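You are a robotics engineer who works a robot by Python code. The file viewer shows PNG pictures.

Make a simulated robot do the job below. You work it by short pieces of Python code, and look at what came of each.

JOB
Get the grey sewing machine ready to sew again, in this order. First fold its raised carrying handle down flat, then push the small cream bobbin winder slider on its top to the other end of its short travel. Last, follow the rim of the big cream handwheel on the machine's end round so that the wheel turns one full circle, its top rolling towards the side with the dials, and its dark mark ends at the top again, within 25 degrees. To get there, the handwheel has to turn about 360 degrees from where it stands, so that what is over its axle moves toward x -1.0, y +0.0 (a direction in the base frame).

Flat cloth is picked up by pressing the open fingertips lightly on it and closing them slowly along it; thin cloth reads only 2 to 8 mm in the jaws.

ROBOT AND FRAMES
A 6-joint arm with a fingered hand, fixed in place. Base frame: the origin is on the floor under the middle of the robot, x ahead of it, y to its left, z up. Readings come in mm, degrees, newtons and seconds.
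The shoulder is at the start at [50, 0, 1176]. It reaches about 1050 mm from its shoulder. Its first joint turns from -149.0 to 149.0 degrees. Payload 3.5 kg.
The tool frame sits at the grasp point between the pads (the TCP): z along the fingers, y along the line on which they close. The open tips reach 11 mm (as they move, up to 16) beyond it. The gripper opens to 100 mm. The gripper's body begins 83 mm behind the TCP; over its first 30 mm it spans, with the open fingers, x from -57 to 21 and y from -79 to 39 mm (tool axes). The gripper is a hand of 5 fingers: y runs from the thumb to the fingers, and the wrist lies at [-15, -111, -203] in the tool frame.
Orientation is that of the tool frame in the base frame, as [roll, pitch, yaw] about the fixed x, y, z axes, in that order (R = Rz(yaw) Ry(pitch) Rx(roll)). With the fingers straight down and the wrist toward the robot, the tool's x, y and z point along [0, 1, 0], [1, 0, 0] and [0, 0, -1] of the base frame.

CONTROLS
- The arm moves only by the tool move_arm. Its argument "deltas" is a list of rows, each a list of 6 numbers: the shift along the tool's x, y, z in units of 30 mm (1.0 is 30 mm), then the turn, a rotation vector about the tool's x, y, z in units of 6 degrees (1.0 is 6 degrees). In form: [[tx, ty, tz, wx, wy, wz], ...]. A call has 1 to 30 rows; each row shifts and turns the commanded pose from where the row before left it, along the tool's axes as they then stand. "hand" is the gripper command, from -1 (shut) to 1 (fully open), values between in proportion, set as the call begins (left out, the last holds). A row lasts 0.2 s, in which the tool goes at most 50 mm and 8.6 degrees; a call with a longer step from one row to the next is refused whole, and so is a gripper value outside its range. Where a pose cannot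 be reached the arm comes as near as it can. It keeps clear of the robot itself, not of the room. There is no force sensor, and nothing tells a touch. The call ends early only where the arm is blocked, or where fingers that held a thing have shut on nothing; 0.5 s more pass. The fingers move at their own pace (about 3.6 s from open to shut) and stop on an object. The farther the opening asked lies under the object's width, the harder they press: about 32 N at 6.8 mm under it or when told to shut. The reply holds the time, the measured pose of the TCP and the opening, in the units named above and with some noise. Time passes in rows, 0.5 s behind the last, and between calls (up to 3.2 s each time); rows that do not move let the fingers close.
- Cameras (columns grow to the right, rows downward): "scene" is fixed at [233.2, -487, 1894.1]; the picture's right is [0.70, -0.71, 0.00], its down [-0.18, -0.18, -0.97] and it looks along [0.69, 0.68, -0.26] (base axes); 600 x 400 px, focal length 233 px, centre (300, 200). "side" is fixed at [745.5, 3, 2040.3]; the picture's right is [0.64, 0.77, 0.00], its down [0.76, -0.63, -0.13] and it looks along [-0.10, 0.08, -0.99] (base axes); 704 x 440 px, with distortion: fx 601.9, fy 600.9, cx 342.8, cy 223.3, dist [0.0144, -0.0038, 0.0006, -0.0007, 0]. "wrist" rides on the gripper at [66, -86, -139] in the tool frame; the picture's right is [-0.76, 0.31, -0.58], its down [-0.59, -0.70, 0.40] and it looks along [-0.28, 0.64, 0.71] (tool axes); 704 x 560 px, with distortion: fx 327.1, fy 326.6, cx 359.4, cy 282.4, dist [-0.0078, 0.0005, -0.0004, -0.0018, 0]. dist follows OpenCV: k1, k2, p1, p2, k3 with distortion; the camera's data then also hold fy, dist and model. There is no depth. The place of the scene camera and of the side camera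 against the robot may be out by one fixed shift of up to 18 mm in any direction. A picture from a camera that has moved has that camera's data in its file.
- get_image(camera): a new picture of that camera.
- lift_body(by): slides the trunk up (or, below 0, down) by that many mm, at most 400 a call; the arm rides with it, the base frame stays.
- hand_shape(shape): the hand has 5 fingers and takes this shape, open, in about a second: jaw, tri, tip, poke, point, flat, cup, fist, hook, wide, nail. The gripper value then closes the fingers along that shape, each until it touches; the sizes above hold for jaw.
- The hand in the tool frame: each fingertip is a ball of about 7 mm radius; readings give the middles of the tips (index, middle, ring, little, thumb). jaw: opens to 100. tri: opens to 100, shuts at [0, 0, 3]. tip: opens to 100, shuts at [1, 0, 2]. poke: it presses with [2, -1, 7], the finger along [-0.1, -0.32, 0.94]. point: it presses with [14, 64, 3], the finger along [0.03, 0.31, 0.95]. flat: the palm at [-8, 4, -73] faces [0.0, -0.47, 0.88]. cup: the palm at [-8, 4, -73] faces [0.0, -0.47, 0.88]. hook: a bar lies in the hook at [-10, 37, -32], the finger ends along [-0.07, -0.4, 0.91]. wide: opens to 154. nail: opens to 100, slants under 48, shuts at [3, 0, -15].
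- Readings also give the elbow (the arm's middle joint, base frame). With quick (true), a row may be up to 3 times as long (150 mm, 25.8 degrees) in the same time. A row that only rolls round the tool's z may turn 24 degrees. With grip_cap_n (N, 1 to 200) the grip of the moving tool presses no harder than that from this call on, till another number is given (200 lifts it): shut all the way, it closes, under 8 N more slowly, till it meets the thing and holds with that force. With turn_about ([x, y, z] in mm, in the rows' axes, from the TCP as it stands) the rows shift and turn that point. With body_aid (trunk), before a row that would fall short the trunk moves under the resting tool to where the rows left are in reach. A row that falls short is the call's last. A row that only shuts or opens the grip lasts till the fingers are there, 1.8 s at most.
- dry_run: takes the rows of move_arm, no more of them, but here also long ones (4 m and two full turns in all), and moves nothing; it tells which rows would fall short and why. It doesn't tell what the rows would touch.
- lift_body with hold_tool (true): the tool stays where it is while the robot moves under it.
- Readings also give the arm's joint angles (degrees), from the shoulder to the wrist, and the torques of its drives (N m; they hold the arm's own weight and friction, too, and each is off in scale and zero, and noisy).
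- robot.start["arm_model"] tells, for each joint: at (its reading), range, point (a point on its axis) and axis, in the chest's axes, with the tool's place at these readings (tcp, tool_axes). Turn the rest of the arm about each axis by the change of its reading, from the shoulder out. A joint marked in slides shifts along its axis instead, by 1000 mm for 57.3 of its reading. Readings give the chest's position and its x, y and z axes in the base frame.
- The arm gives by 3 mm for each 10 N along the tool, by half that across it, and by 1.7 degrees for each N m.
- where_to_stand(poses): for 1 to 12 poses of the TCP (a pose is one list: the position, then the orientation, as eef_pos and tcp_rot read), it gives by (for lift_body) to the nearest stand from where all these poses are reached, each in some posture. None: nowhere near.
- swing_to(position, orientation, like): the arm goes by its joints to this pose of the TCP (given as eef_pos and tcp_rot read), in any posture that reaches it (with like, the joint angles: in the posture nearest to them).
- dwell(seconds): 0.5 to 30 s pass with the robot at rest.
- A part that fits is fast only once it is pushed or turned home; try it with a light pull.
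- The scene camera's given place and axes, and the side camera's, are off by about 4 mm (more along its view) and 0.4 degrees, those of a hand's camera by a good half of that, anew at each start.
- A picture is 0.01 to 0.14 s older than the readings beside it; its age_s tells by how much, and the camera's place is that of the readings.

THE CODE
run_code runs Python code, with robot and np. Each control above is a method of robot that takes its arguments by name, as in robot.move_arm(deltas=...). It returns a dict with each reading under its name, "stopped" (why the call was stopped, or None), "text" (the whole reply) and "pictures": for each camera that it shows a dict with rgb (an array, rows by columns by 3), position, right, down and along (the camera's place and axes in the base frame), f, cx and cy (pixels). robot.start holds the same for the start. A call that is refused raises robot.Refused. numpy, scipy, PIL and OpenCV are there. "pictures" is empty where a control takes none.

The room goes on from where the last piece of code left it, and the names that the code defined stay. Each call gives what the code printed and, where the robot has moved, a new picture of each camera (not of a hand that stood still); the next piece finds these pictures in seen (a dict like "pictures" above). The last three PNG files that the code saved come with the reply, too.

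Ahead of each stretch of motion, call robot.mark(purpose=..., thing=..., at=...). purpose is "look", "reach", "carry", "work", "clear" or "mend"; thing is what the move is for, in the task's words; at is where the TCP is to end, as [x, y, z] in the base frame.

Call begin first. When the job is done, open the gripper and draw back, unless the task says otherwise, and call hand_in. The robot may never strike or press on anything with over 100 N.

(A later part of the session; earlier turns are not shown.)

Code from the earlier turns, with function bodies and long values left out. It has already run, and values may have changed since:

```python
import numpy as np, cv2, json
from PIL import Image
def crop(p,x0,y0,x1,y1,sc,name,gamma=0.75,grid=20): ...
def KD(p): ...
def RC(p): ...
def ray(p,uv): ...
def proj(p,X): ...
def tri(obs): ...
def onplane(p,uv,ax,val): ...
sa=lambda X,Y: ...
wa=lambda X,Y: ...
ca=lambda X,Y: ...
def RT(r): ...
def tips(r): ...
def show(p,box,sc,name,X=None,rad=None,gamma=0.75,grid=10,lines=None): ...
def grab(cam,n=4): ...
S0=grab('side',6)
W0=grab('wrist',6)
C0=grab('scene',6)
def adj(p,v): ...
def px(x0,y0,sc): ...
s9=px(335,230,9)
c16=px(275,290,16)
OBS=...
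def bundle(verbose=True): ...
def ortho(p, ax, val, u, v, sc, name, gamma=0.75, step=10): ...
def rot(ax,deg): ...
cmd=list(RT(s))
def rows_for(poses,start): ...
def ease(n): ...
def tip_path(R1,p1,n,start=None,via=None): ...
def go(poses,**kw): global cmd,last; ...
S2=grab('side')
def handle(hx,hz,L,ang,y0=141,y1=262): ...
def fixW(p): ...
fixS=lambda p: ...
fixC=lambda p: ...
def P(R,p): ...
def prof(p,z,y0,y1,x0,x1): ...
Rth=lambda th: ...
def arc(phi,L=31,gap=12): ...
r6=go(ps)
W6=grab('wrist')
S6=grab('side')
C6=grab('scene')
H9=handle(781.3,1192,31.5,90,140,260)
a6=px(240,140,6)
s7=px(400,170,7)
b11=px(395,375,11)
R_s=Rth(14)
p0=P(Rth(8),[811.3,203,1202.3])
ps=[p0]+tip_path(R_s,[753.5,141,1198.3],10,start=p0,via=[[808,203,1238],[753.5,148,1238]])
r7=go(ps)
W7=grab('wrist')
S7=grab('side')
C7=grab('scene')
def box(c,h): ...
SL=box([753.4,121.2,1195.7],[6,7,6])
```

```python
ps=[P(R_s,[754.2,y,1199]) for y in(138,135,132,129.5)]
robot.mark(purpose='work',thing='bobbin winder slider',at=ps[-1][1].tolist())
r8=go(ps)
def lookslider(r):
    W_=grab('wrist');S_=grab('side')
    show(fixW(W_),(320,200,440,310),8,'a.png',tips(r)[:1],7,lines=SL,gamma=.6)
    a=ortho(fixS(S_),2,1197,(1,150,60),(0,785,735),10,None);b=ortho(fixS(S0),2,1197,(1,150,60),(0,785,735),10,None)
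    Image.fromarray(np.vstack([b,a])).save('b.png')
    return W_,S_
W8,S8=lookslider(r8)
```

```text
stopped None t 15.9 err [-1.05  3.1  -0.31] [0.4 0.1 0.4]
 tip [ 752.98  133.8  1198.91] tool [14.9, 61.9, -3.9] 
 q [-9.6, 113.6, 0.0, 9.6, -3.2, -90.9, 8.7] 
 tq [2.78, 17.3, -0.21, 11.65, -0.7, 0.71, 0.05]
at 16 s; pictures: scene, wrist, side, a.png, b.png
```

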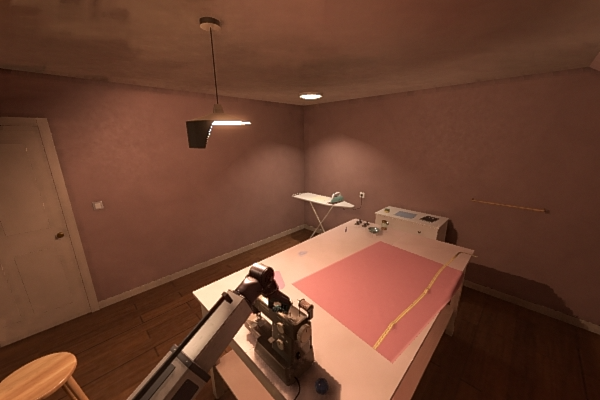

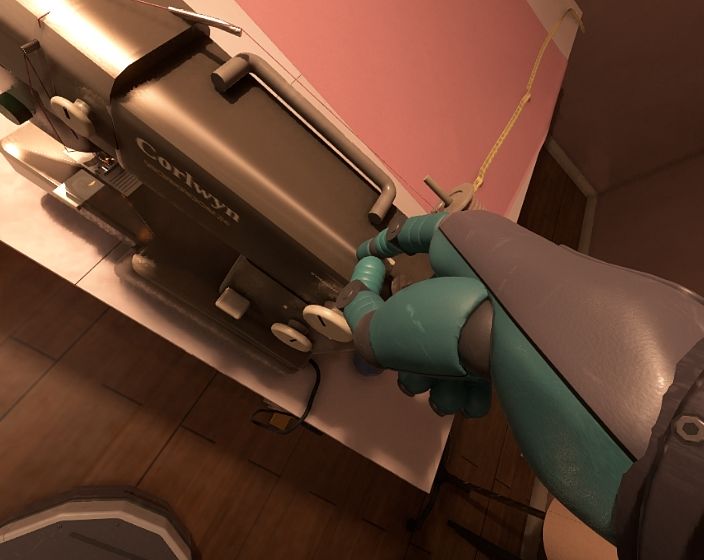

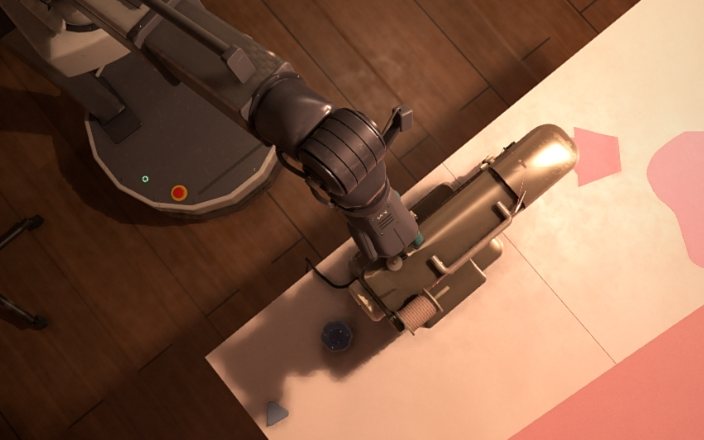

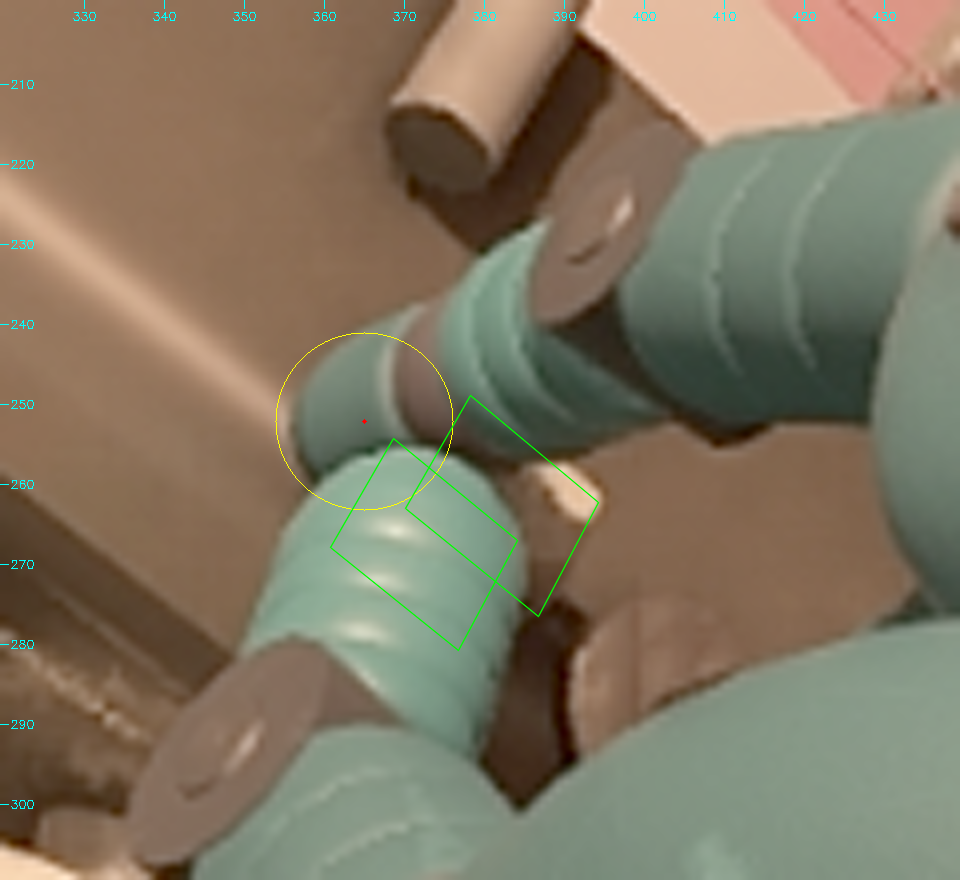

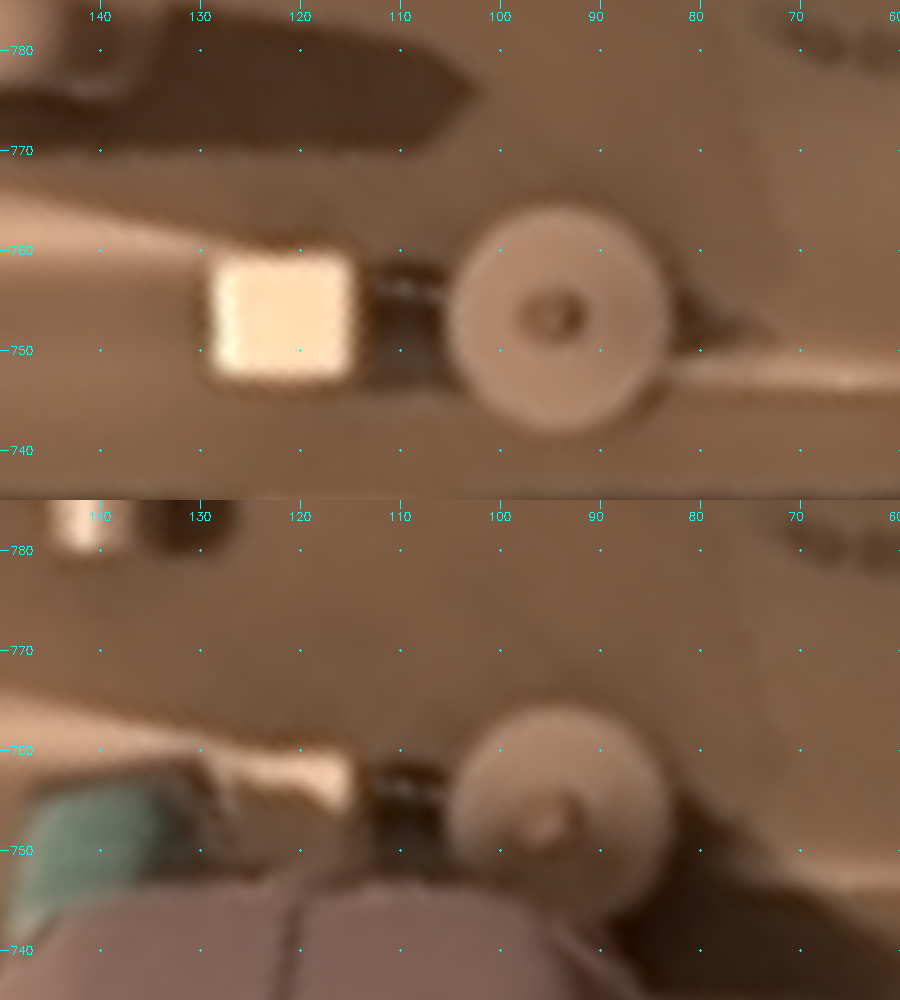

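```python
ps=[P(R_s,[754.2,y,1199]) for y in(127.5,125.5)]
robot.mark(purpose='work',thing='bobbin winder slider',at=ps[-1][1].tolist())
r9=go(ps)
W9,S9=lookslider(r9)
```

```text
stopped None t 16.8 err [-1.85  3.4   0.89] [0.6 0.  0.8]
 tip [ 753.56  132.58 1200.53] tool [16.9, 63.3, -4.5] 
 q [-9.1, 113.6, 0.0, 9.5, -2.6, -90.8, 7.9] 
 tq [6.48, 16.45, -0.43, 10.46, -1.84, 0.43, 0.2]
at 17 s; pictures: scene, wrist, side, a.png, b.png
```

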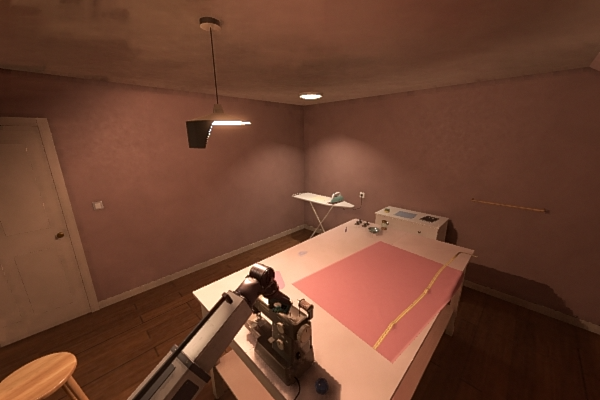

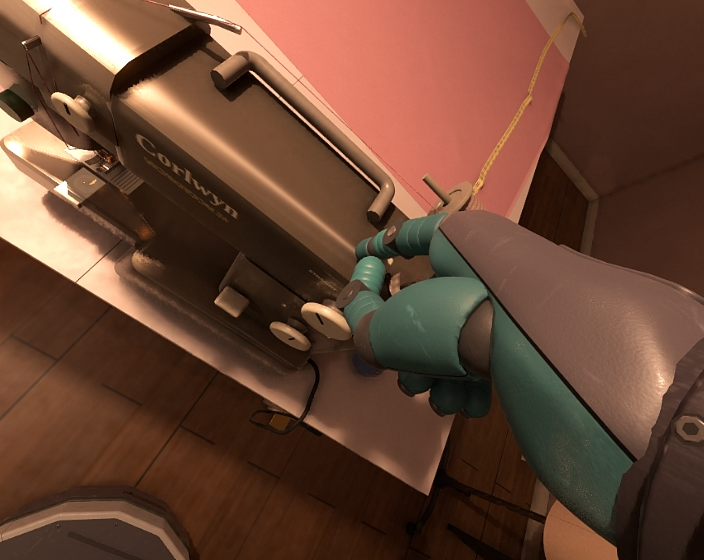

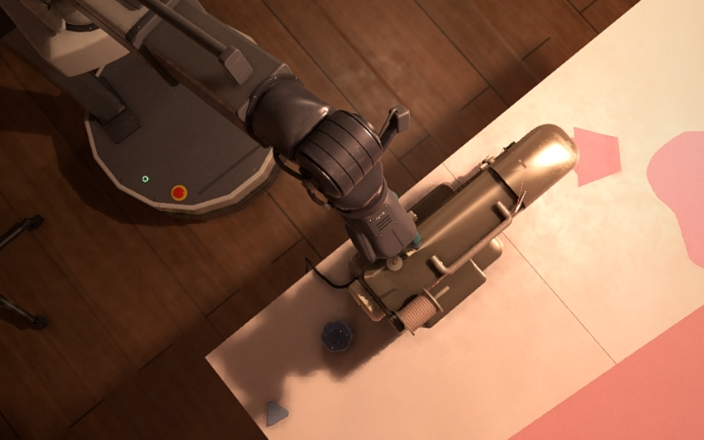

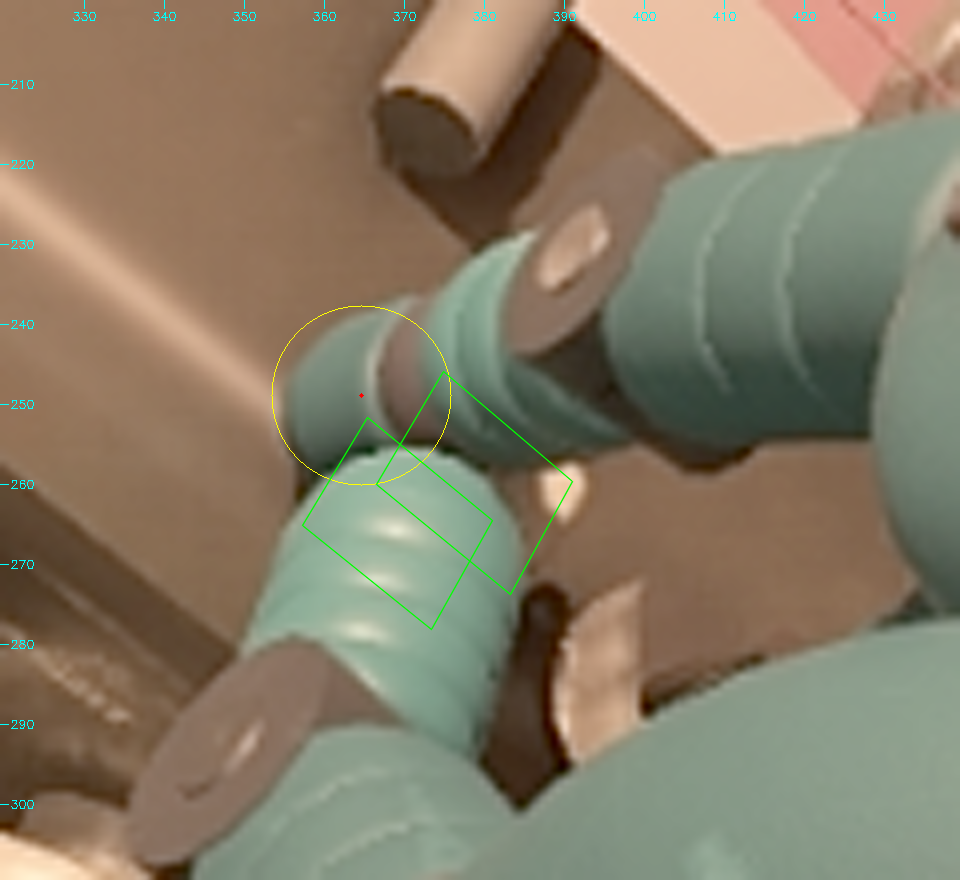

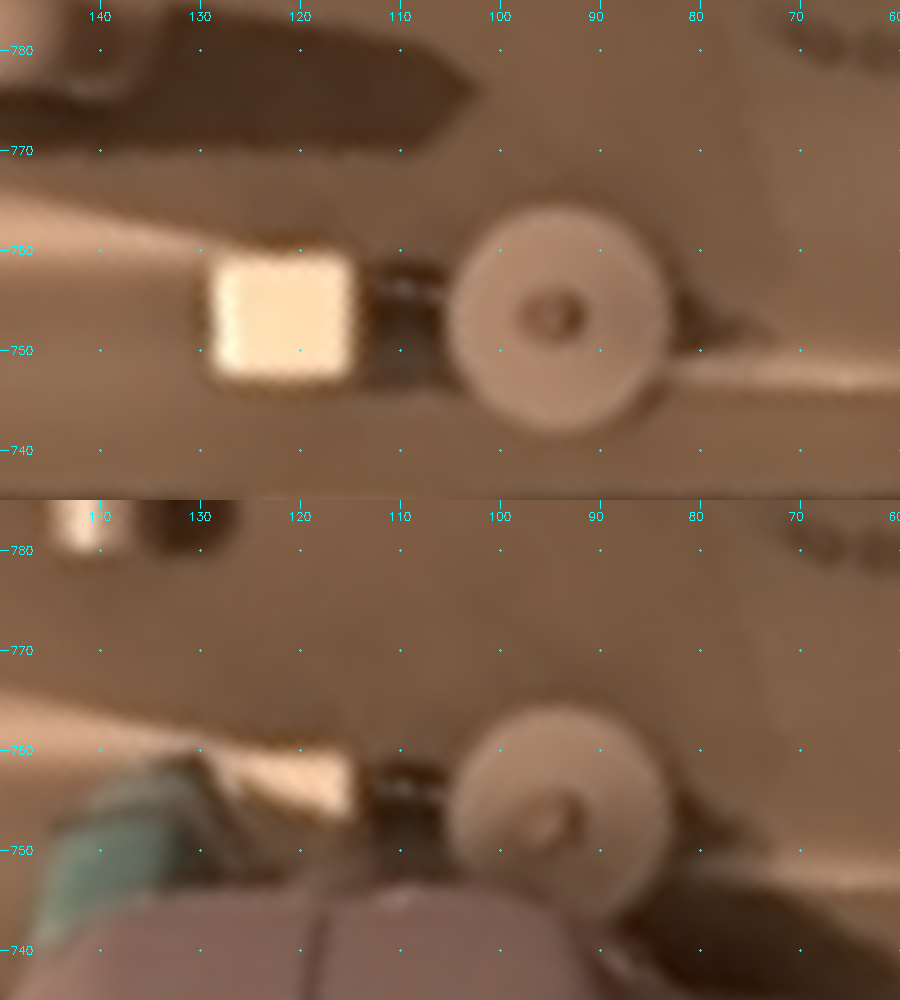

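```python
way=[(134,1200),(137,1206),(134,1214),(125,1218),(114,1218),(107.5,1215),(105.8,1210),(105.8,1205),(106.5,1202),(109,1201),(112,1200.5),(114,1200.5)]
ps=[P(R_s,[755.3,y,z]) for y,z in way]
robot.mark(purpose='work',thing='bobbin winder slider',at=ps[-1][1].tolist())
r10=go(ps)
W10,S10=lookslider(r10)
```

```text
stopped None t 19.7 err [-0.05 -2.8   1.79] [ 0.2 -0.1 -0.6]
 tip [ 755.53  107.4  1201.37] tool [11.0, 62.4, -2.7] 
 q [-8.0, 113.9, 0.0, 9.5, -3.1, -91.0, 7.9] 
 tq [-3.06, 16.83, -0.15, 11.56, 0.89, 0.71, 0.0]
at 20 s; pictures: scene, wrist, side, a.png, b.png
```

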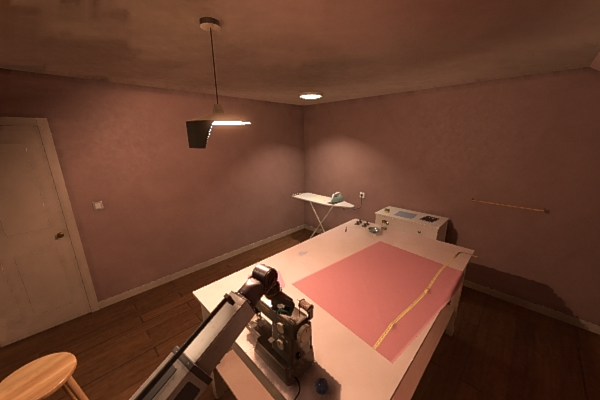

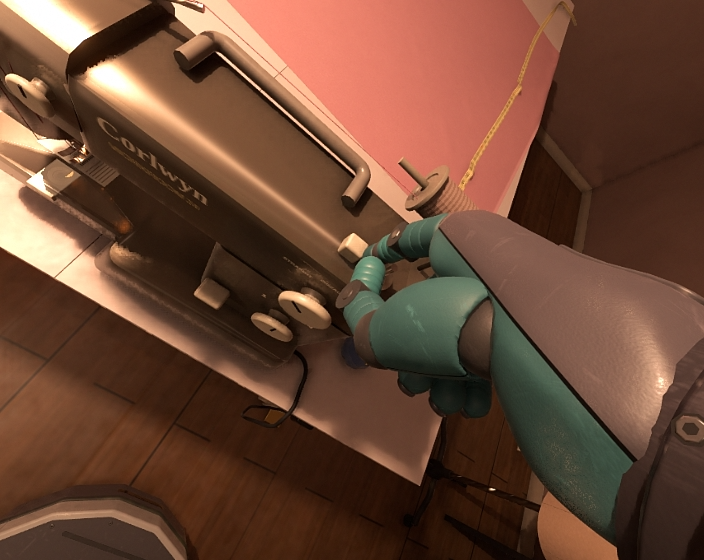

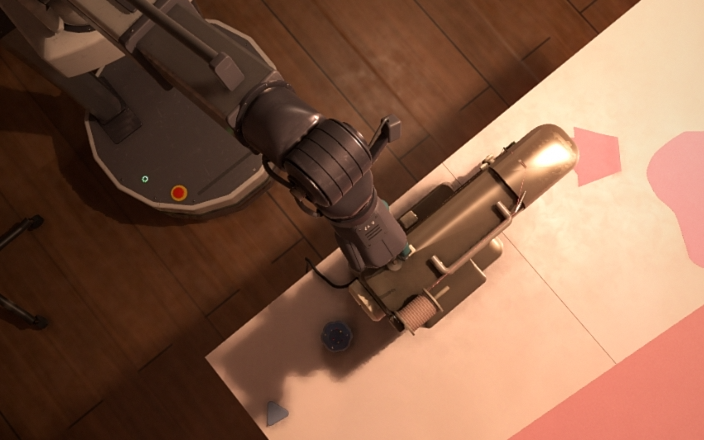

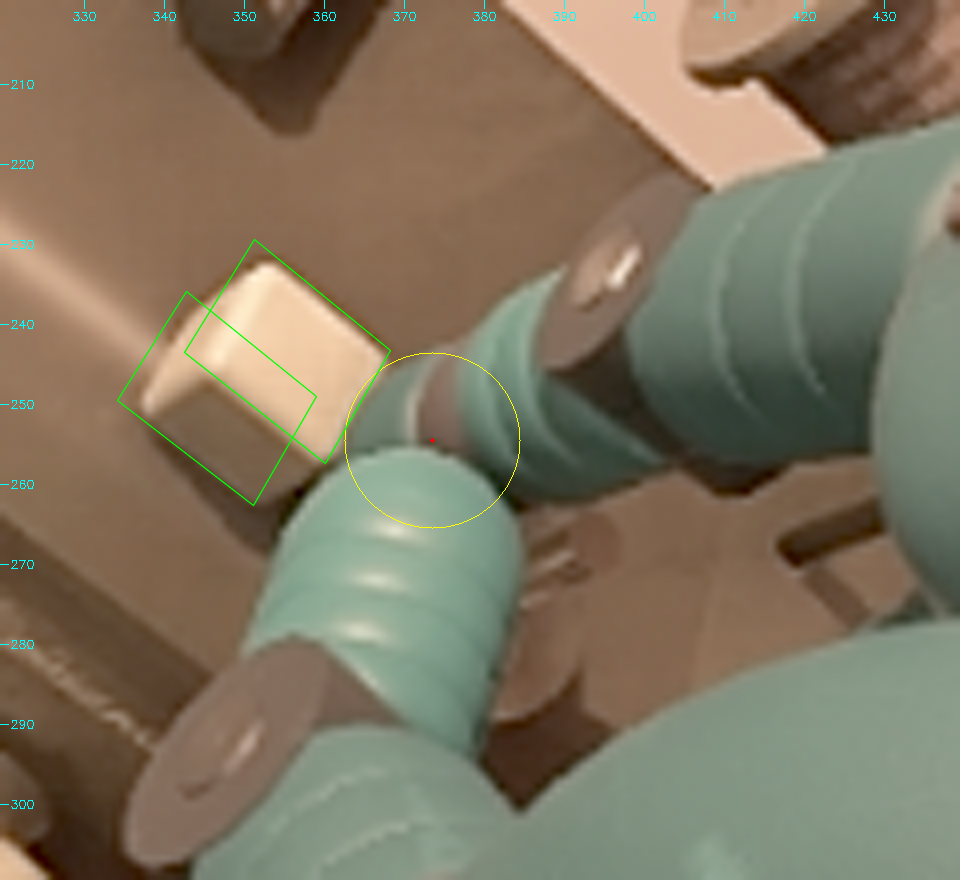

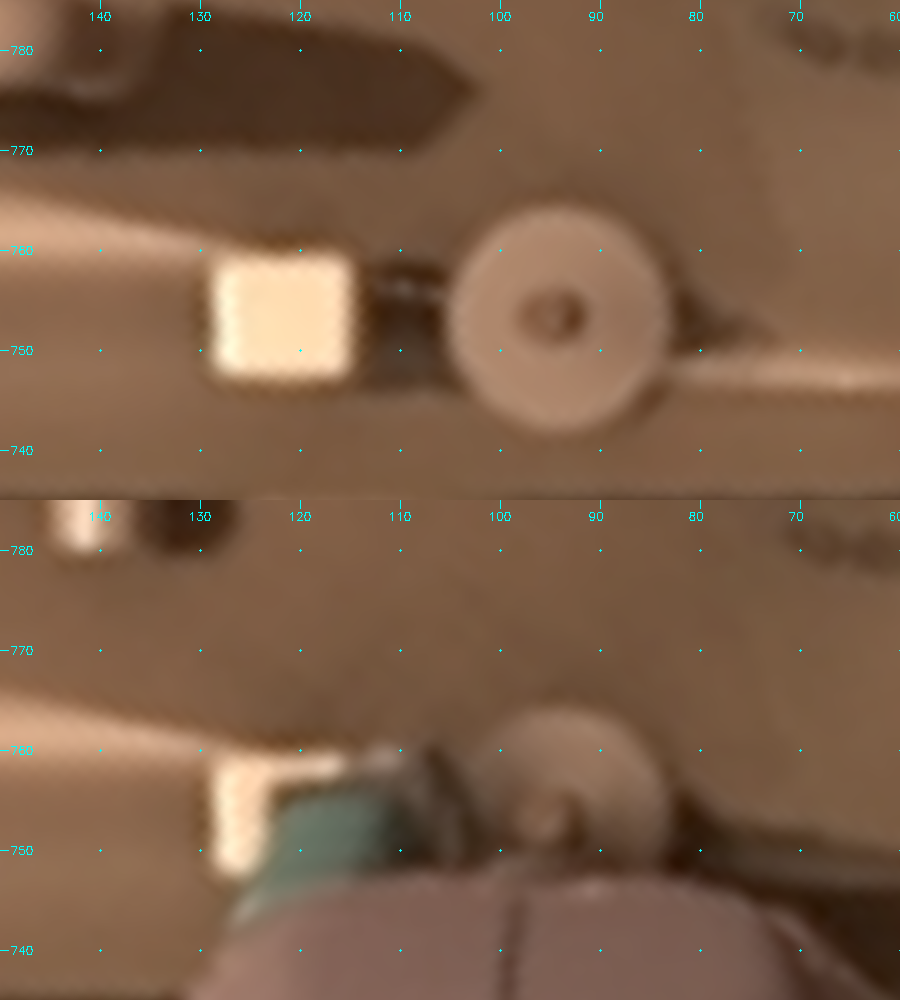

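```python
ps=[P(R_s,[754.8,y,1200]) for y in(116,118.3)]
robot.mark(purpose='work',thing='bobbin winder slider',at=ps[-1][1].tolist())
r11=go(ps)
W11,S11=lookslider(r11)
def edge(p,lo,hi,x0,x1,sg):
    im=ortho(fixS(p),2,1203,(1,lo,hi),(0,x0,x1),10,None,1,0).astype(float).mean((0,2)); d=np.clip(sg*np.gradient(im),0,None)**2
    return lo+(np.arange(len(d))@d)/d.sum()/10
for n,p in(('0',S0),('7',S7),('8',S8),('9',S9),('10',S10),('11',S11)): print(n,edge(p,124,142,749,754,-1),edge(p,110,118,756.5,758.5,1))
```

```text
stopped None t 20.6 err [ 0.15 -5.7   1.19] [ 0.1 -0.2 -1.3]
 tip [ 755.38  108.03 1200.36] tool [11.0, 62.4, -2.7] 
 q [-8.4, 113.8, 0.0, 9.5, -3.7, -90.9, 8.8] 
 tq [-6.98, 15.99, -0.25, 11.65, 2.2, 0.85, -0.14]
0 127.59454810669592 114.29395571175458
7 127.74595500633183 114.29560746029367
8 128.46412050128805 114.40031808044122
9 127.15529360345536 114.39184838703027
10 127.55135527556934 115.33907947348405
11 127.54125818021424 114.75039182533266
at 21 s; pictures: scene, wrist, side, a.png, b.png
```

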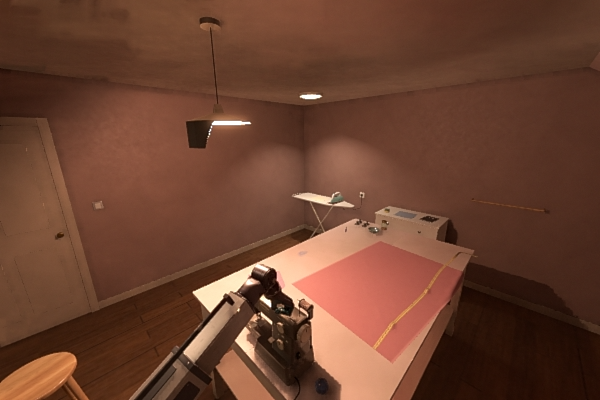

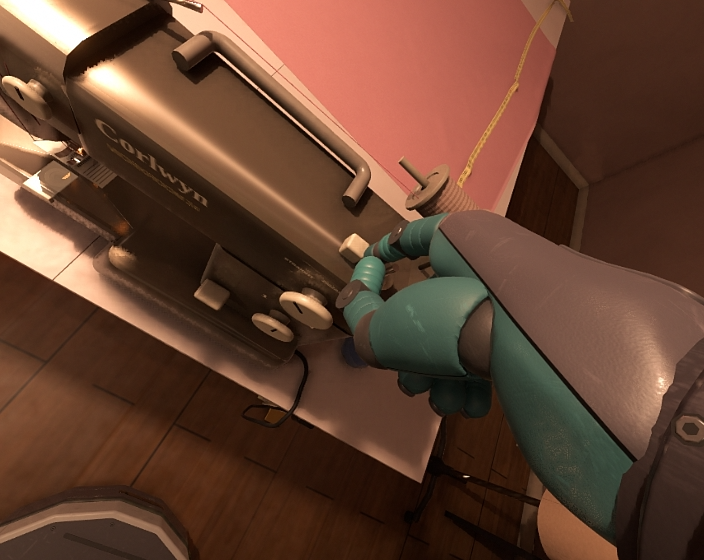

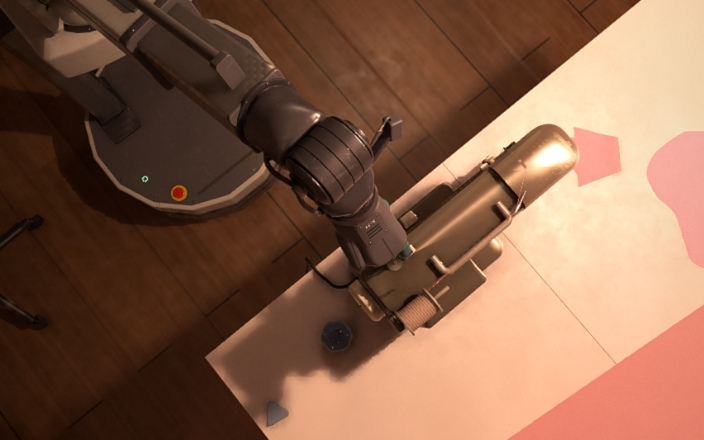

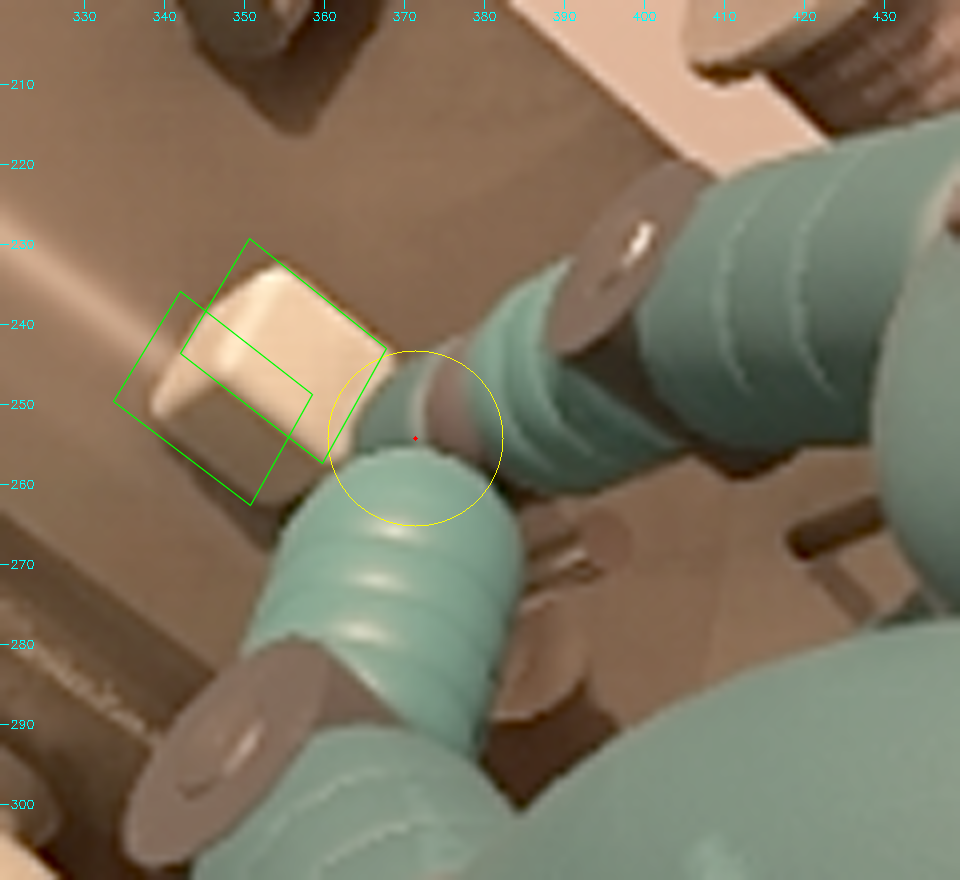

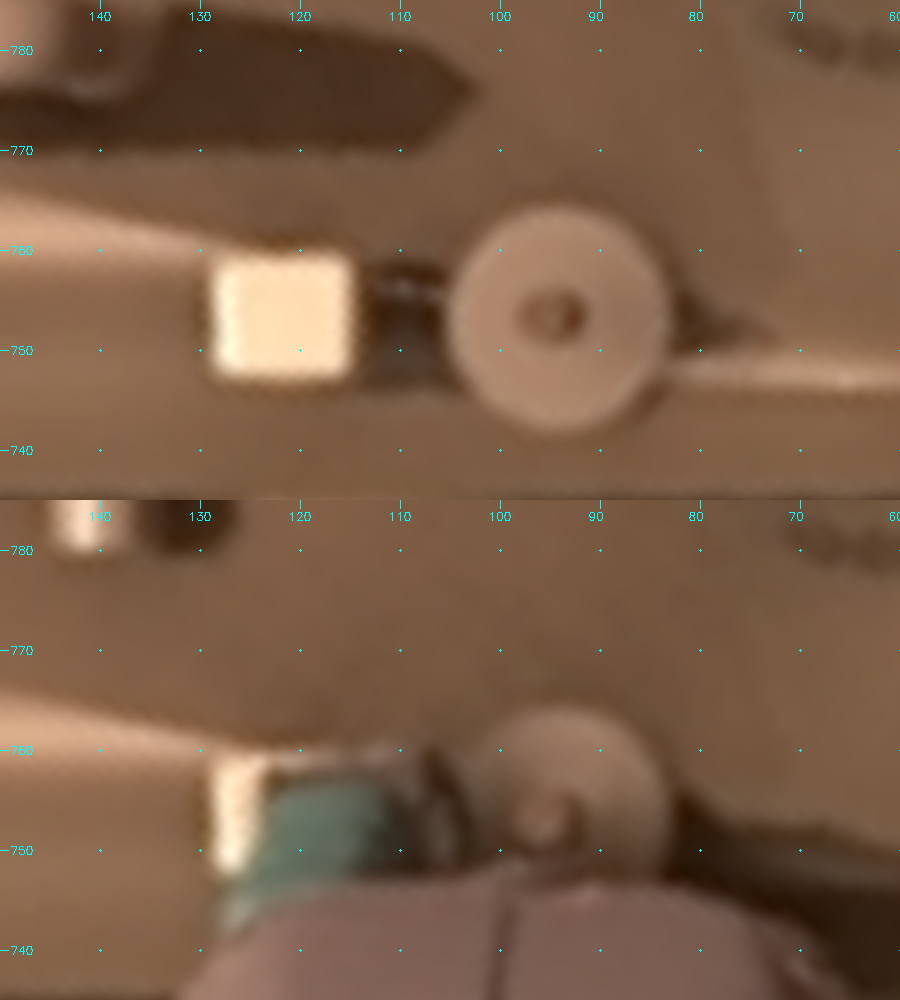

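```python
way=[(754.8,111,1200.3),(753,106,1201),(746,105.5,1201),(739.5,109,1200.3),(736.5,116,1199.3),(737,121.3,1198.6),(740.5,121.6,1198.6),(744,121.6,1198.6),(747,121.6,1198.6)]
ps=[P(R_s,w) for w in way]
robot.mark(purpose='work',thing='bobbin winder slider',at=ps[-1][1].tolist())
r12=go(ps)
W12,S12=lookslider(r12)
```

```text
stopped None t 22.9 err [-0.15  0.7  -0.01] [0.4 0.1 0. ]
 tip [ 745.09  122.39 1197.79] tool [14.2, 60.5, -2.5] 
 q [-8.8, 113.9, 0.0, 9.1, -3.1, -91.2, 8.3] 
 tq [0.53, 16.93, -0.28, 11.82, -0.15, 0.91, 0.07]
at 23 s; pictures: scene, wrist, side, a.png, b.png
```

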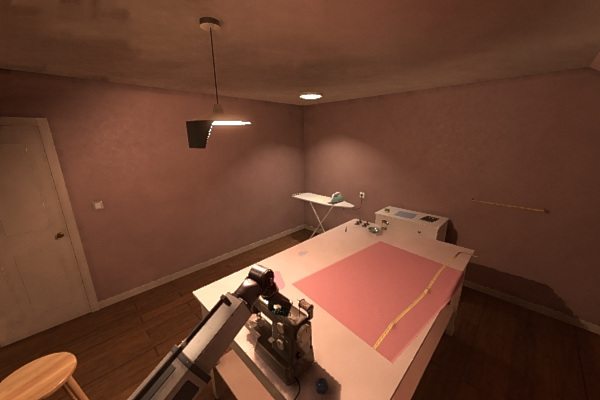

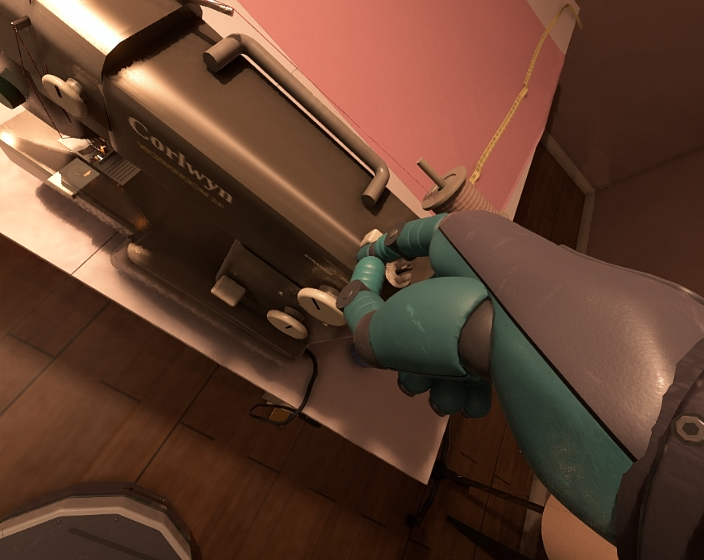

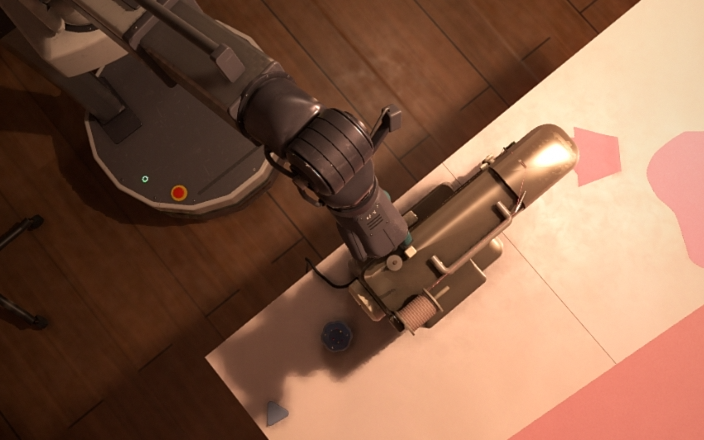

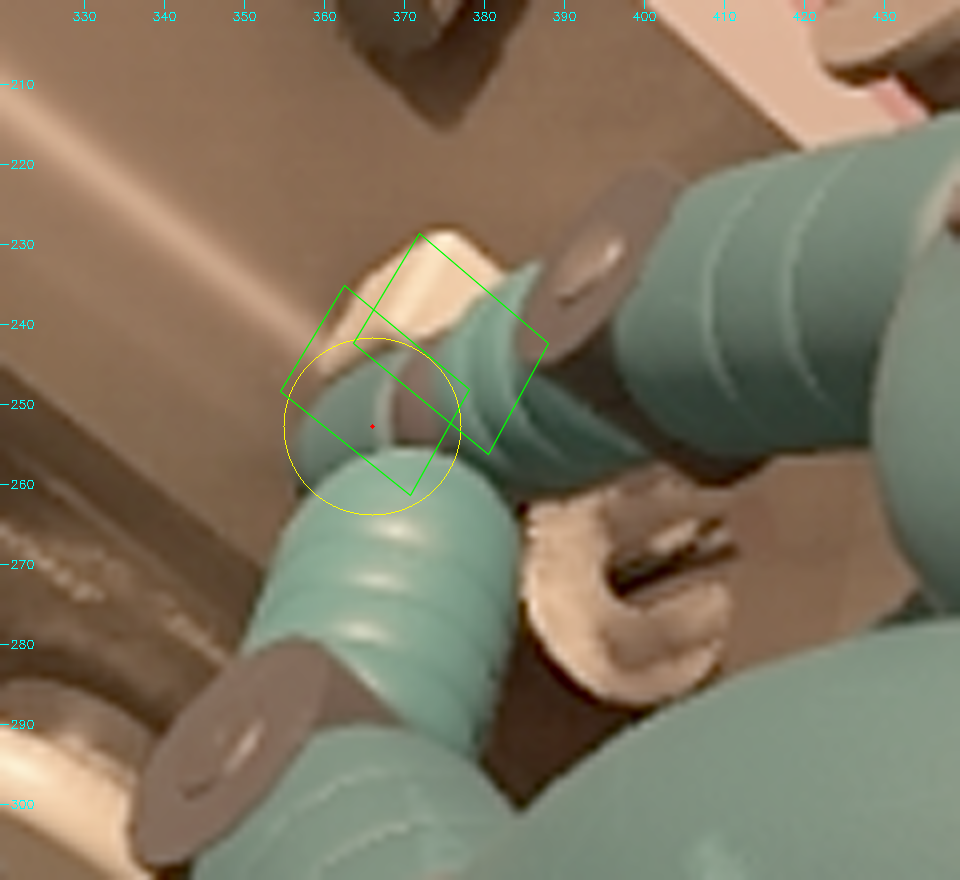

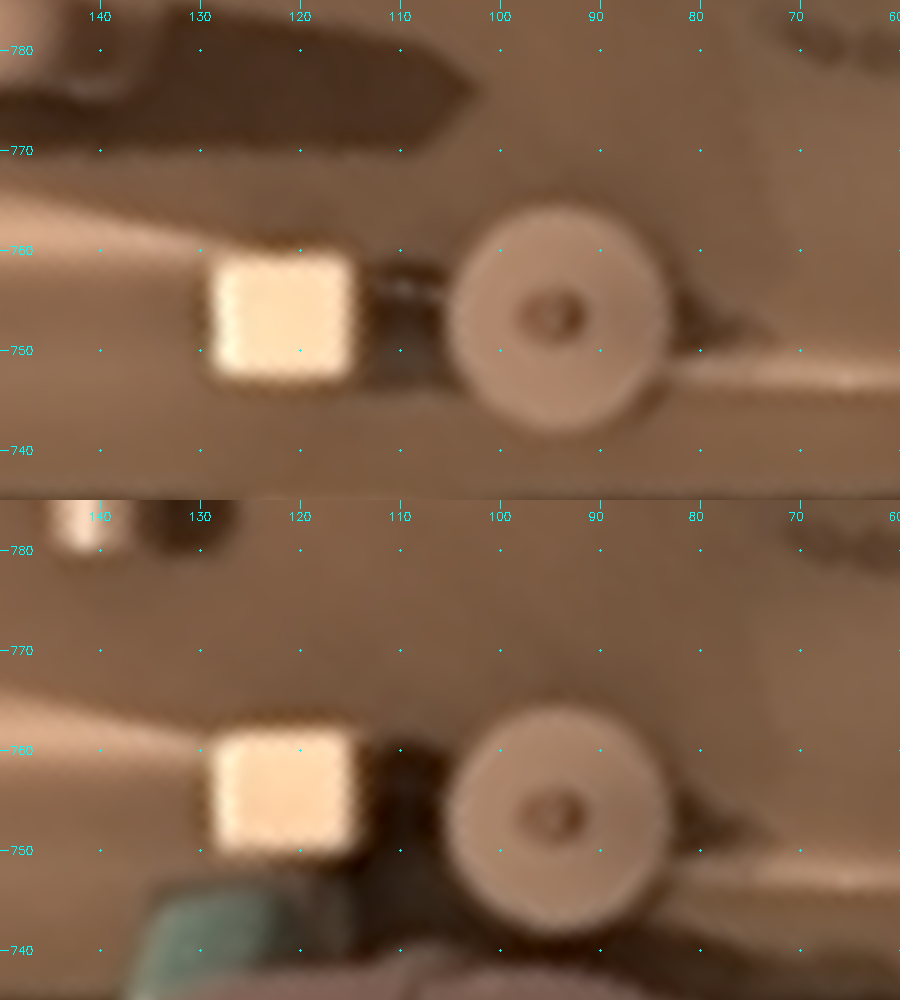

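```python
ps=[P(R_s,[x,121.2,1199.3]) for x in(750,753.5,756.5)]
robot.mark(purpose='work',thing='bobbin winder slider',at=ps[-1][1].tolist())
r13=go(ps)
W13,S13=lookslider(r13)
def edgex(p,lo,hi):
    im=ortho(fixS(p),2,1203,(0,lo,hi),(1,118,125),10,None,1,0).astype(float).mean((0,2)); d=np.clip(-np.gradient(im),0,None)**3
    return lo+(np.arange(len(d))@d)/d.sum()/10
print([edgex(p,755,776) for p in(S0,S12,S13)])
```

```text
stopped None t 23.9 err [-2.15 -0.3  -0.01] [ 0.4  0.1 -0.1]
 tip [ 756.32  120.47 1199.3 ] tool [13.8, 63.9, -4.2] 
 q [-8.6, 113.6, 0.0, 9.6, -3.0, -90.8, 8.1] 
 tq [0.27, 16.81, -0.48, 11.2, -0.06, 0.78, 0.07]
[np.float64(759.3644019233836), np.float64(761.7546053707549), np.float64(773.3259496978196)]
at 24 s; pictures: scene, wrist, side, a.png, b.png
```

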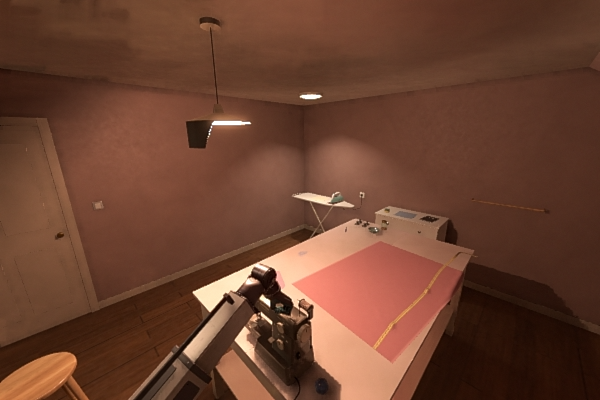

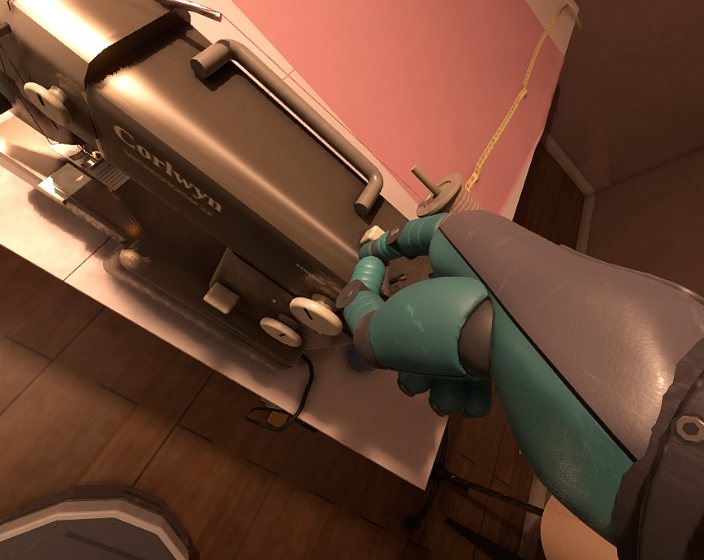

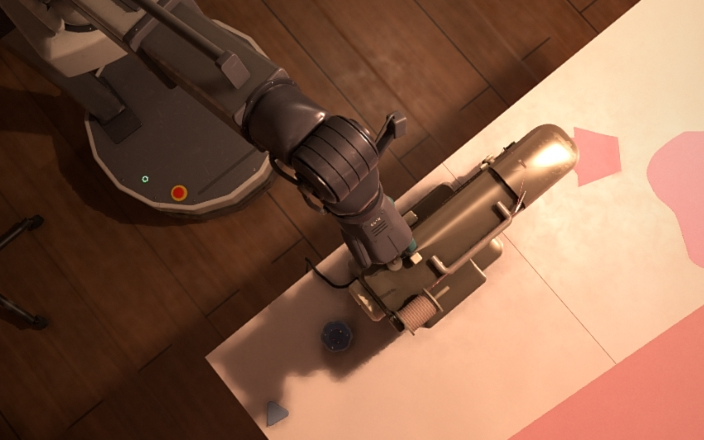

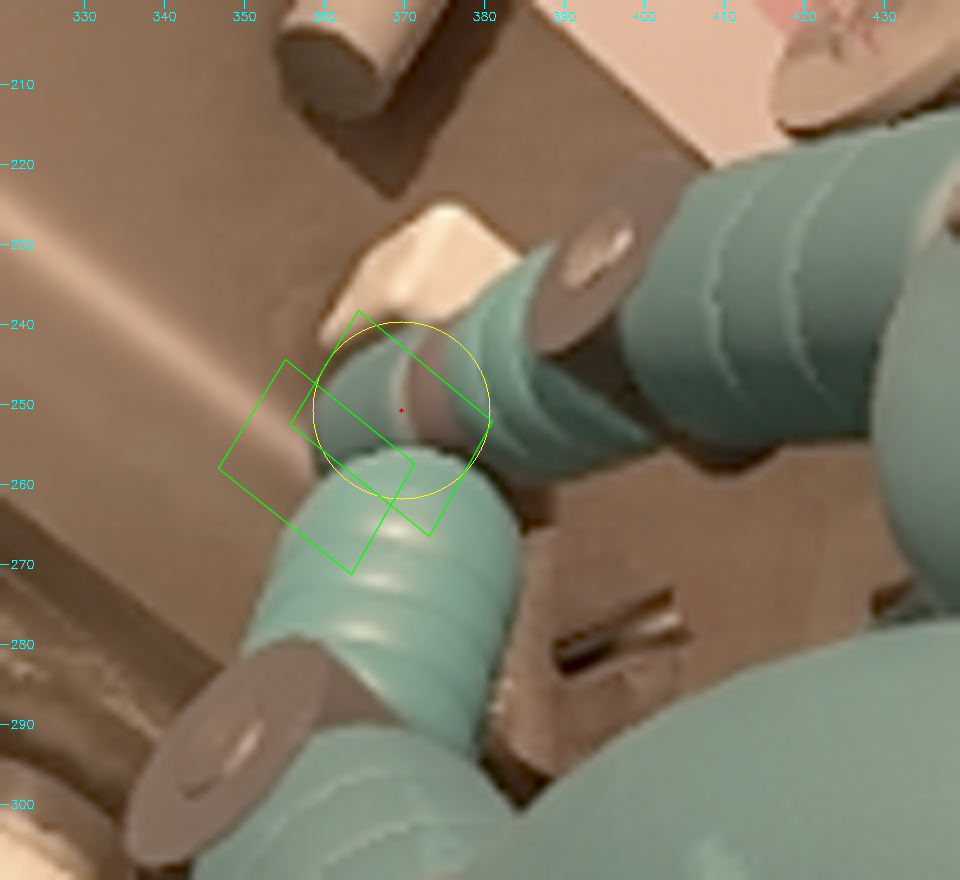

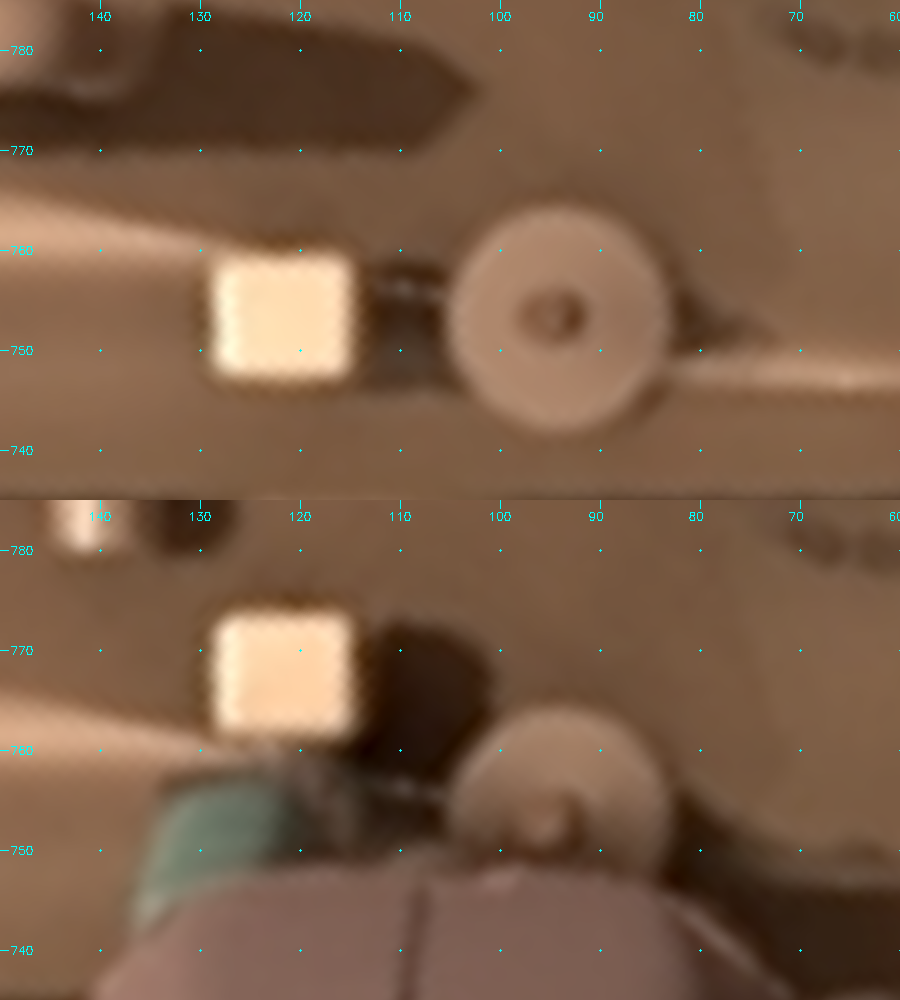

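```python
ps=[P(R_s,[x,121.2,1199.6]) for x in(759.5,762)]
robot.mark(purpose='work',thing='bobbin winder slider',at=ps[-1][1].tolist())
r14=go(ps)
S14=grab('side');print(edgex(S14,765,779))
def circ(cx,y,cz,r,n=60):
    a=np.linspace(0,2*np.pi,n+1); return np.c_[cx+r*np.sin(a),np.full(n+1,y),cz+r*np.cos(a)]
print('mark',onplane(fixC(C0),c16(503,650),1,20), tri([(fixC(C0),c16(503,628)),(fixS(S0),s9(231,682))]))
WH=[circ(771,42,1141,34),circ(771,25,1141,34),circ(771,20,1141,29)]
show(fixS(S0),(335,265,400,330),14,'a.png',lines=WH,gamma=.6)
show(fixW(W0),(335,305,400,370),14,'b.png',lines=WH,gamma=.6)
show(fixC(C0),(285,313,322,350),24,'c.png',lines=WH,gamma=.6)
```

```text
stopped None t 24.7 err [-3.15 -0.1   0.99] [ 0.4  0.1 -0.1]
 tip [ 754.59  119.59 1199.17] tool [12.7, 58.2, -1.3] 
 q [-8.6, 113.4, 0.0, 9.9, -3.1, -90.8, 8.1] 
 tq [0.28, 16.53, -0.64, 13.59, 0.01, 1.42, 0.04]
773.2837781079344
mark [ 768.46   20.   1161.2 ] (array([ 769.4 ,   21.01, 1166.27]), array([-0.02,  0.  , -0.  ,  0.01]))
at 25 s; pictures: scene, wrist, side, a.png, b.png, c.png
```

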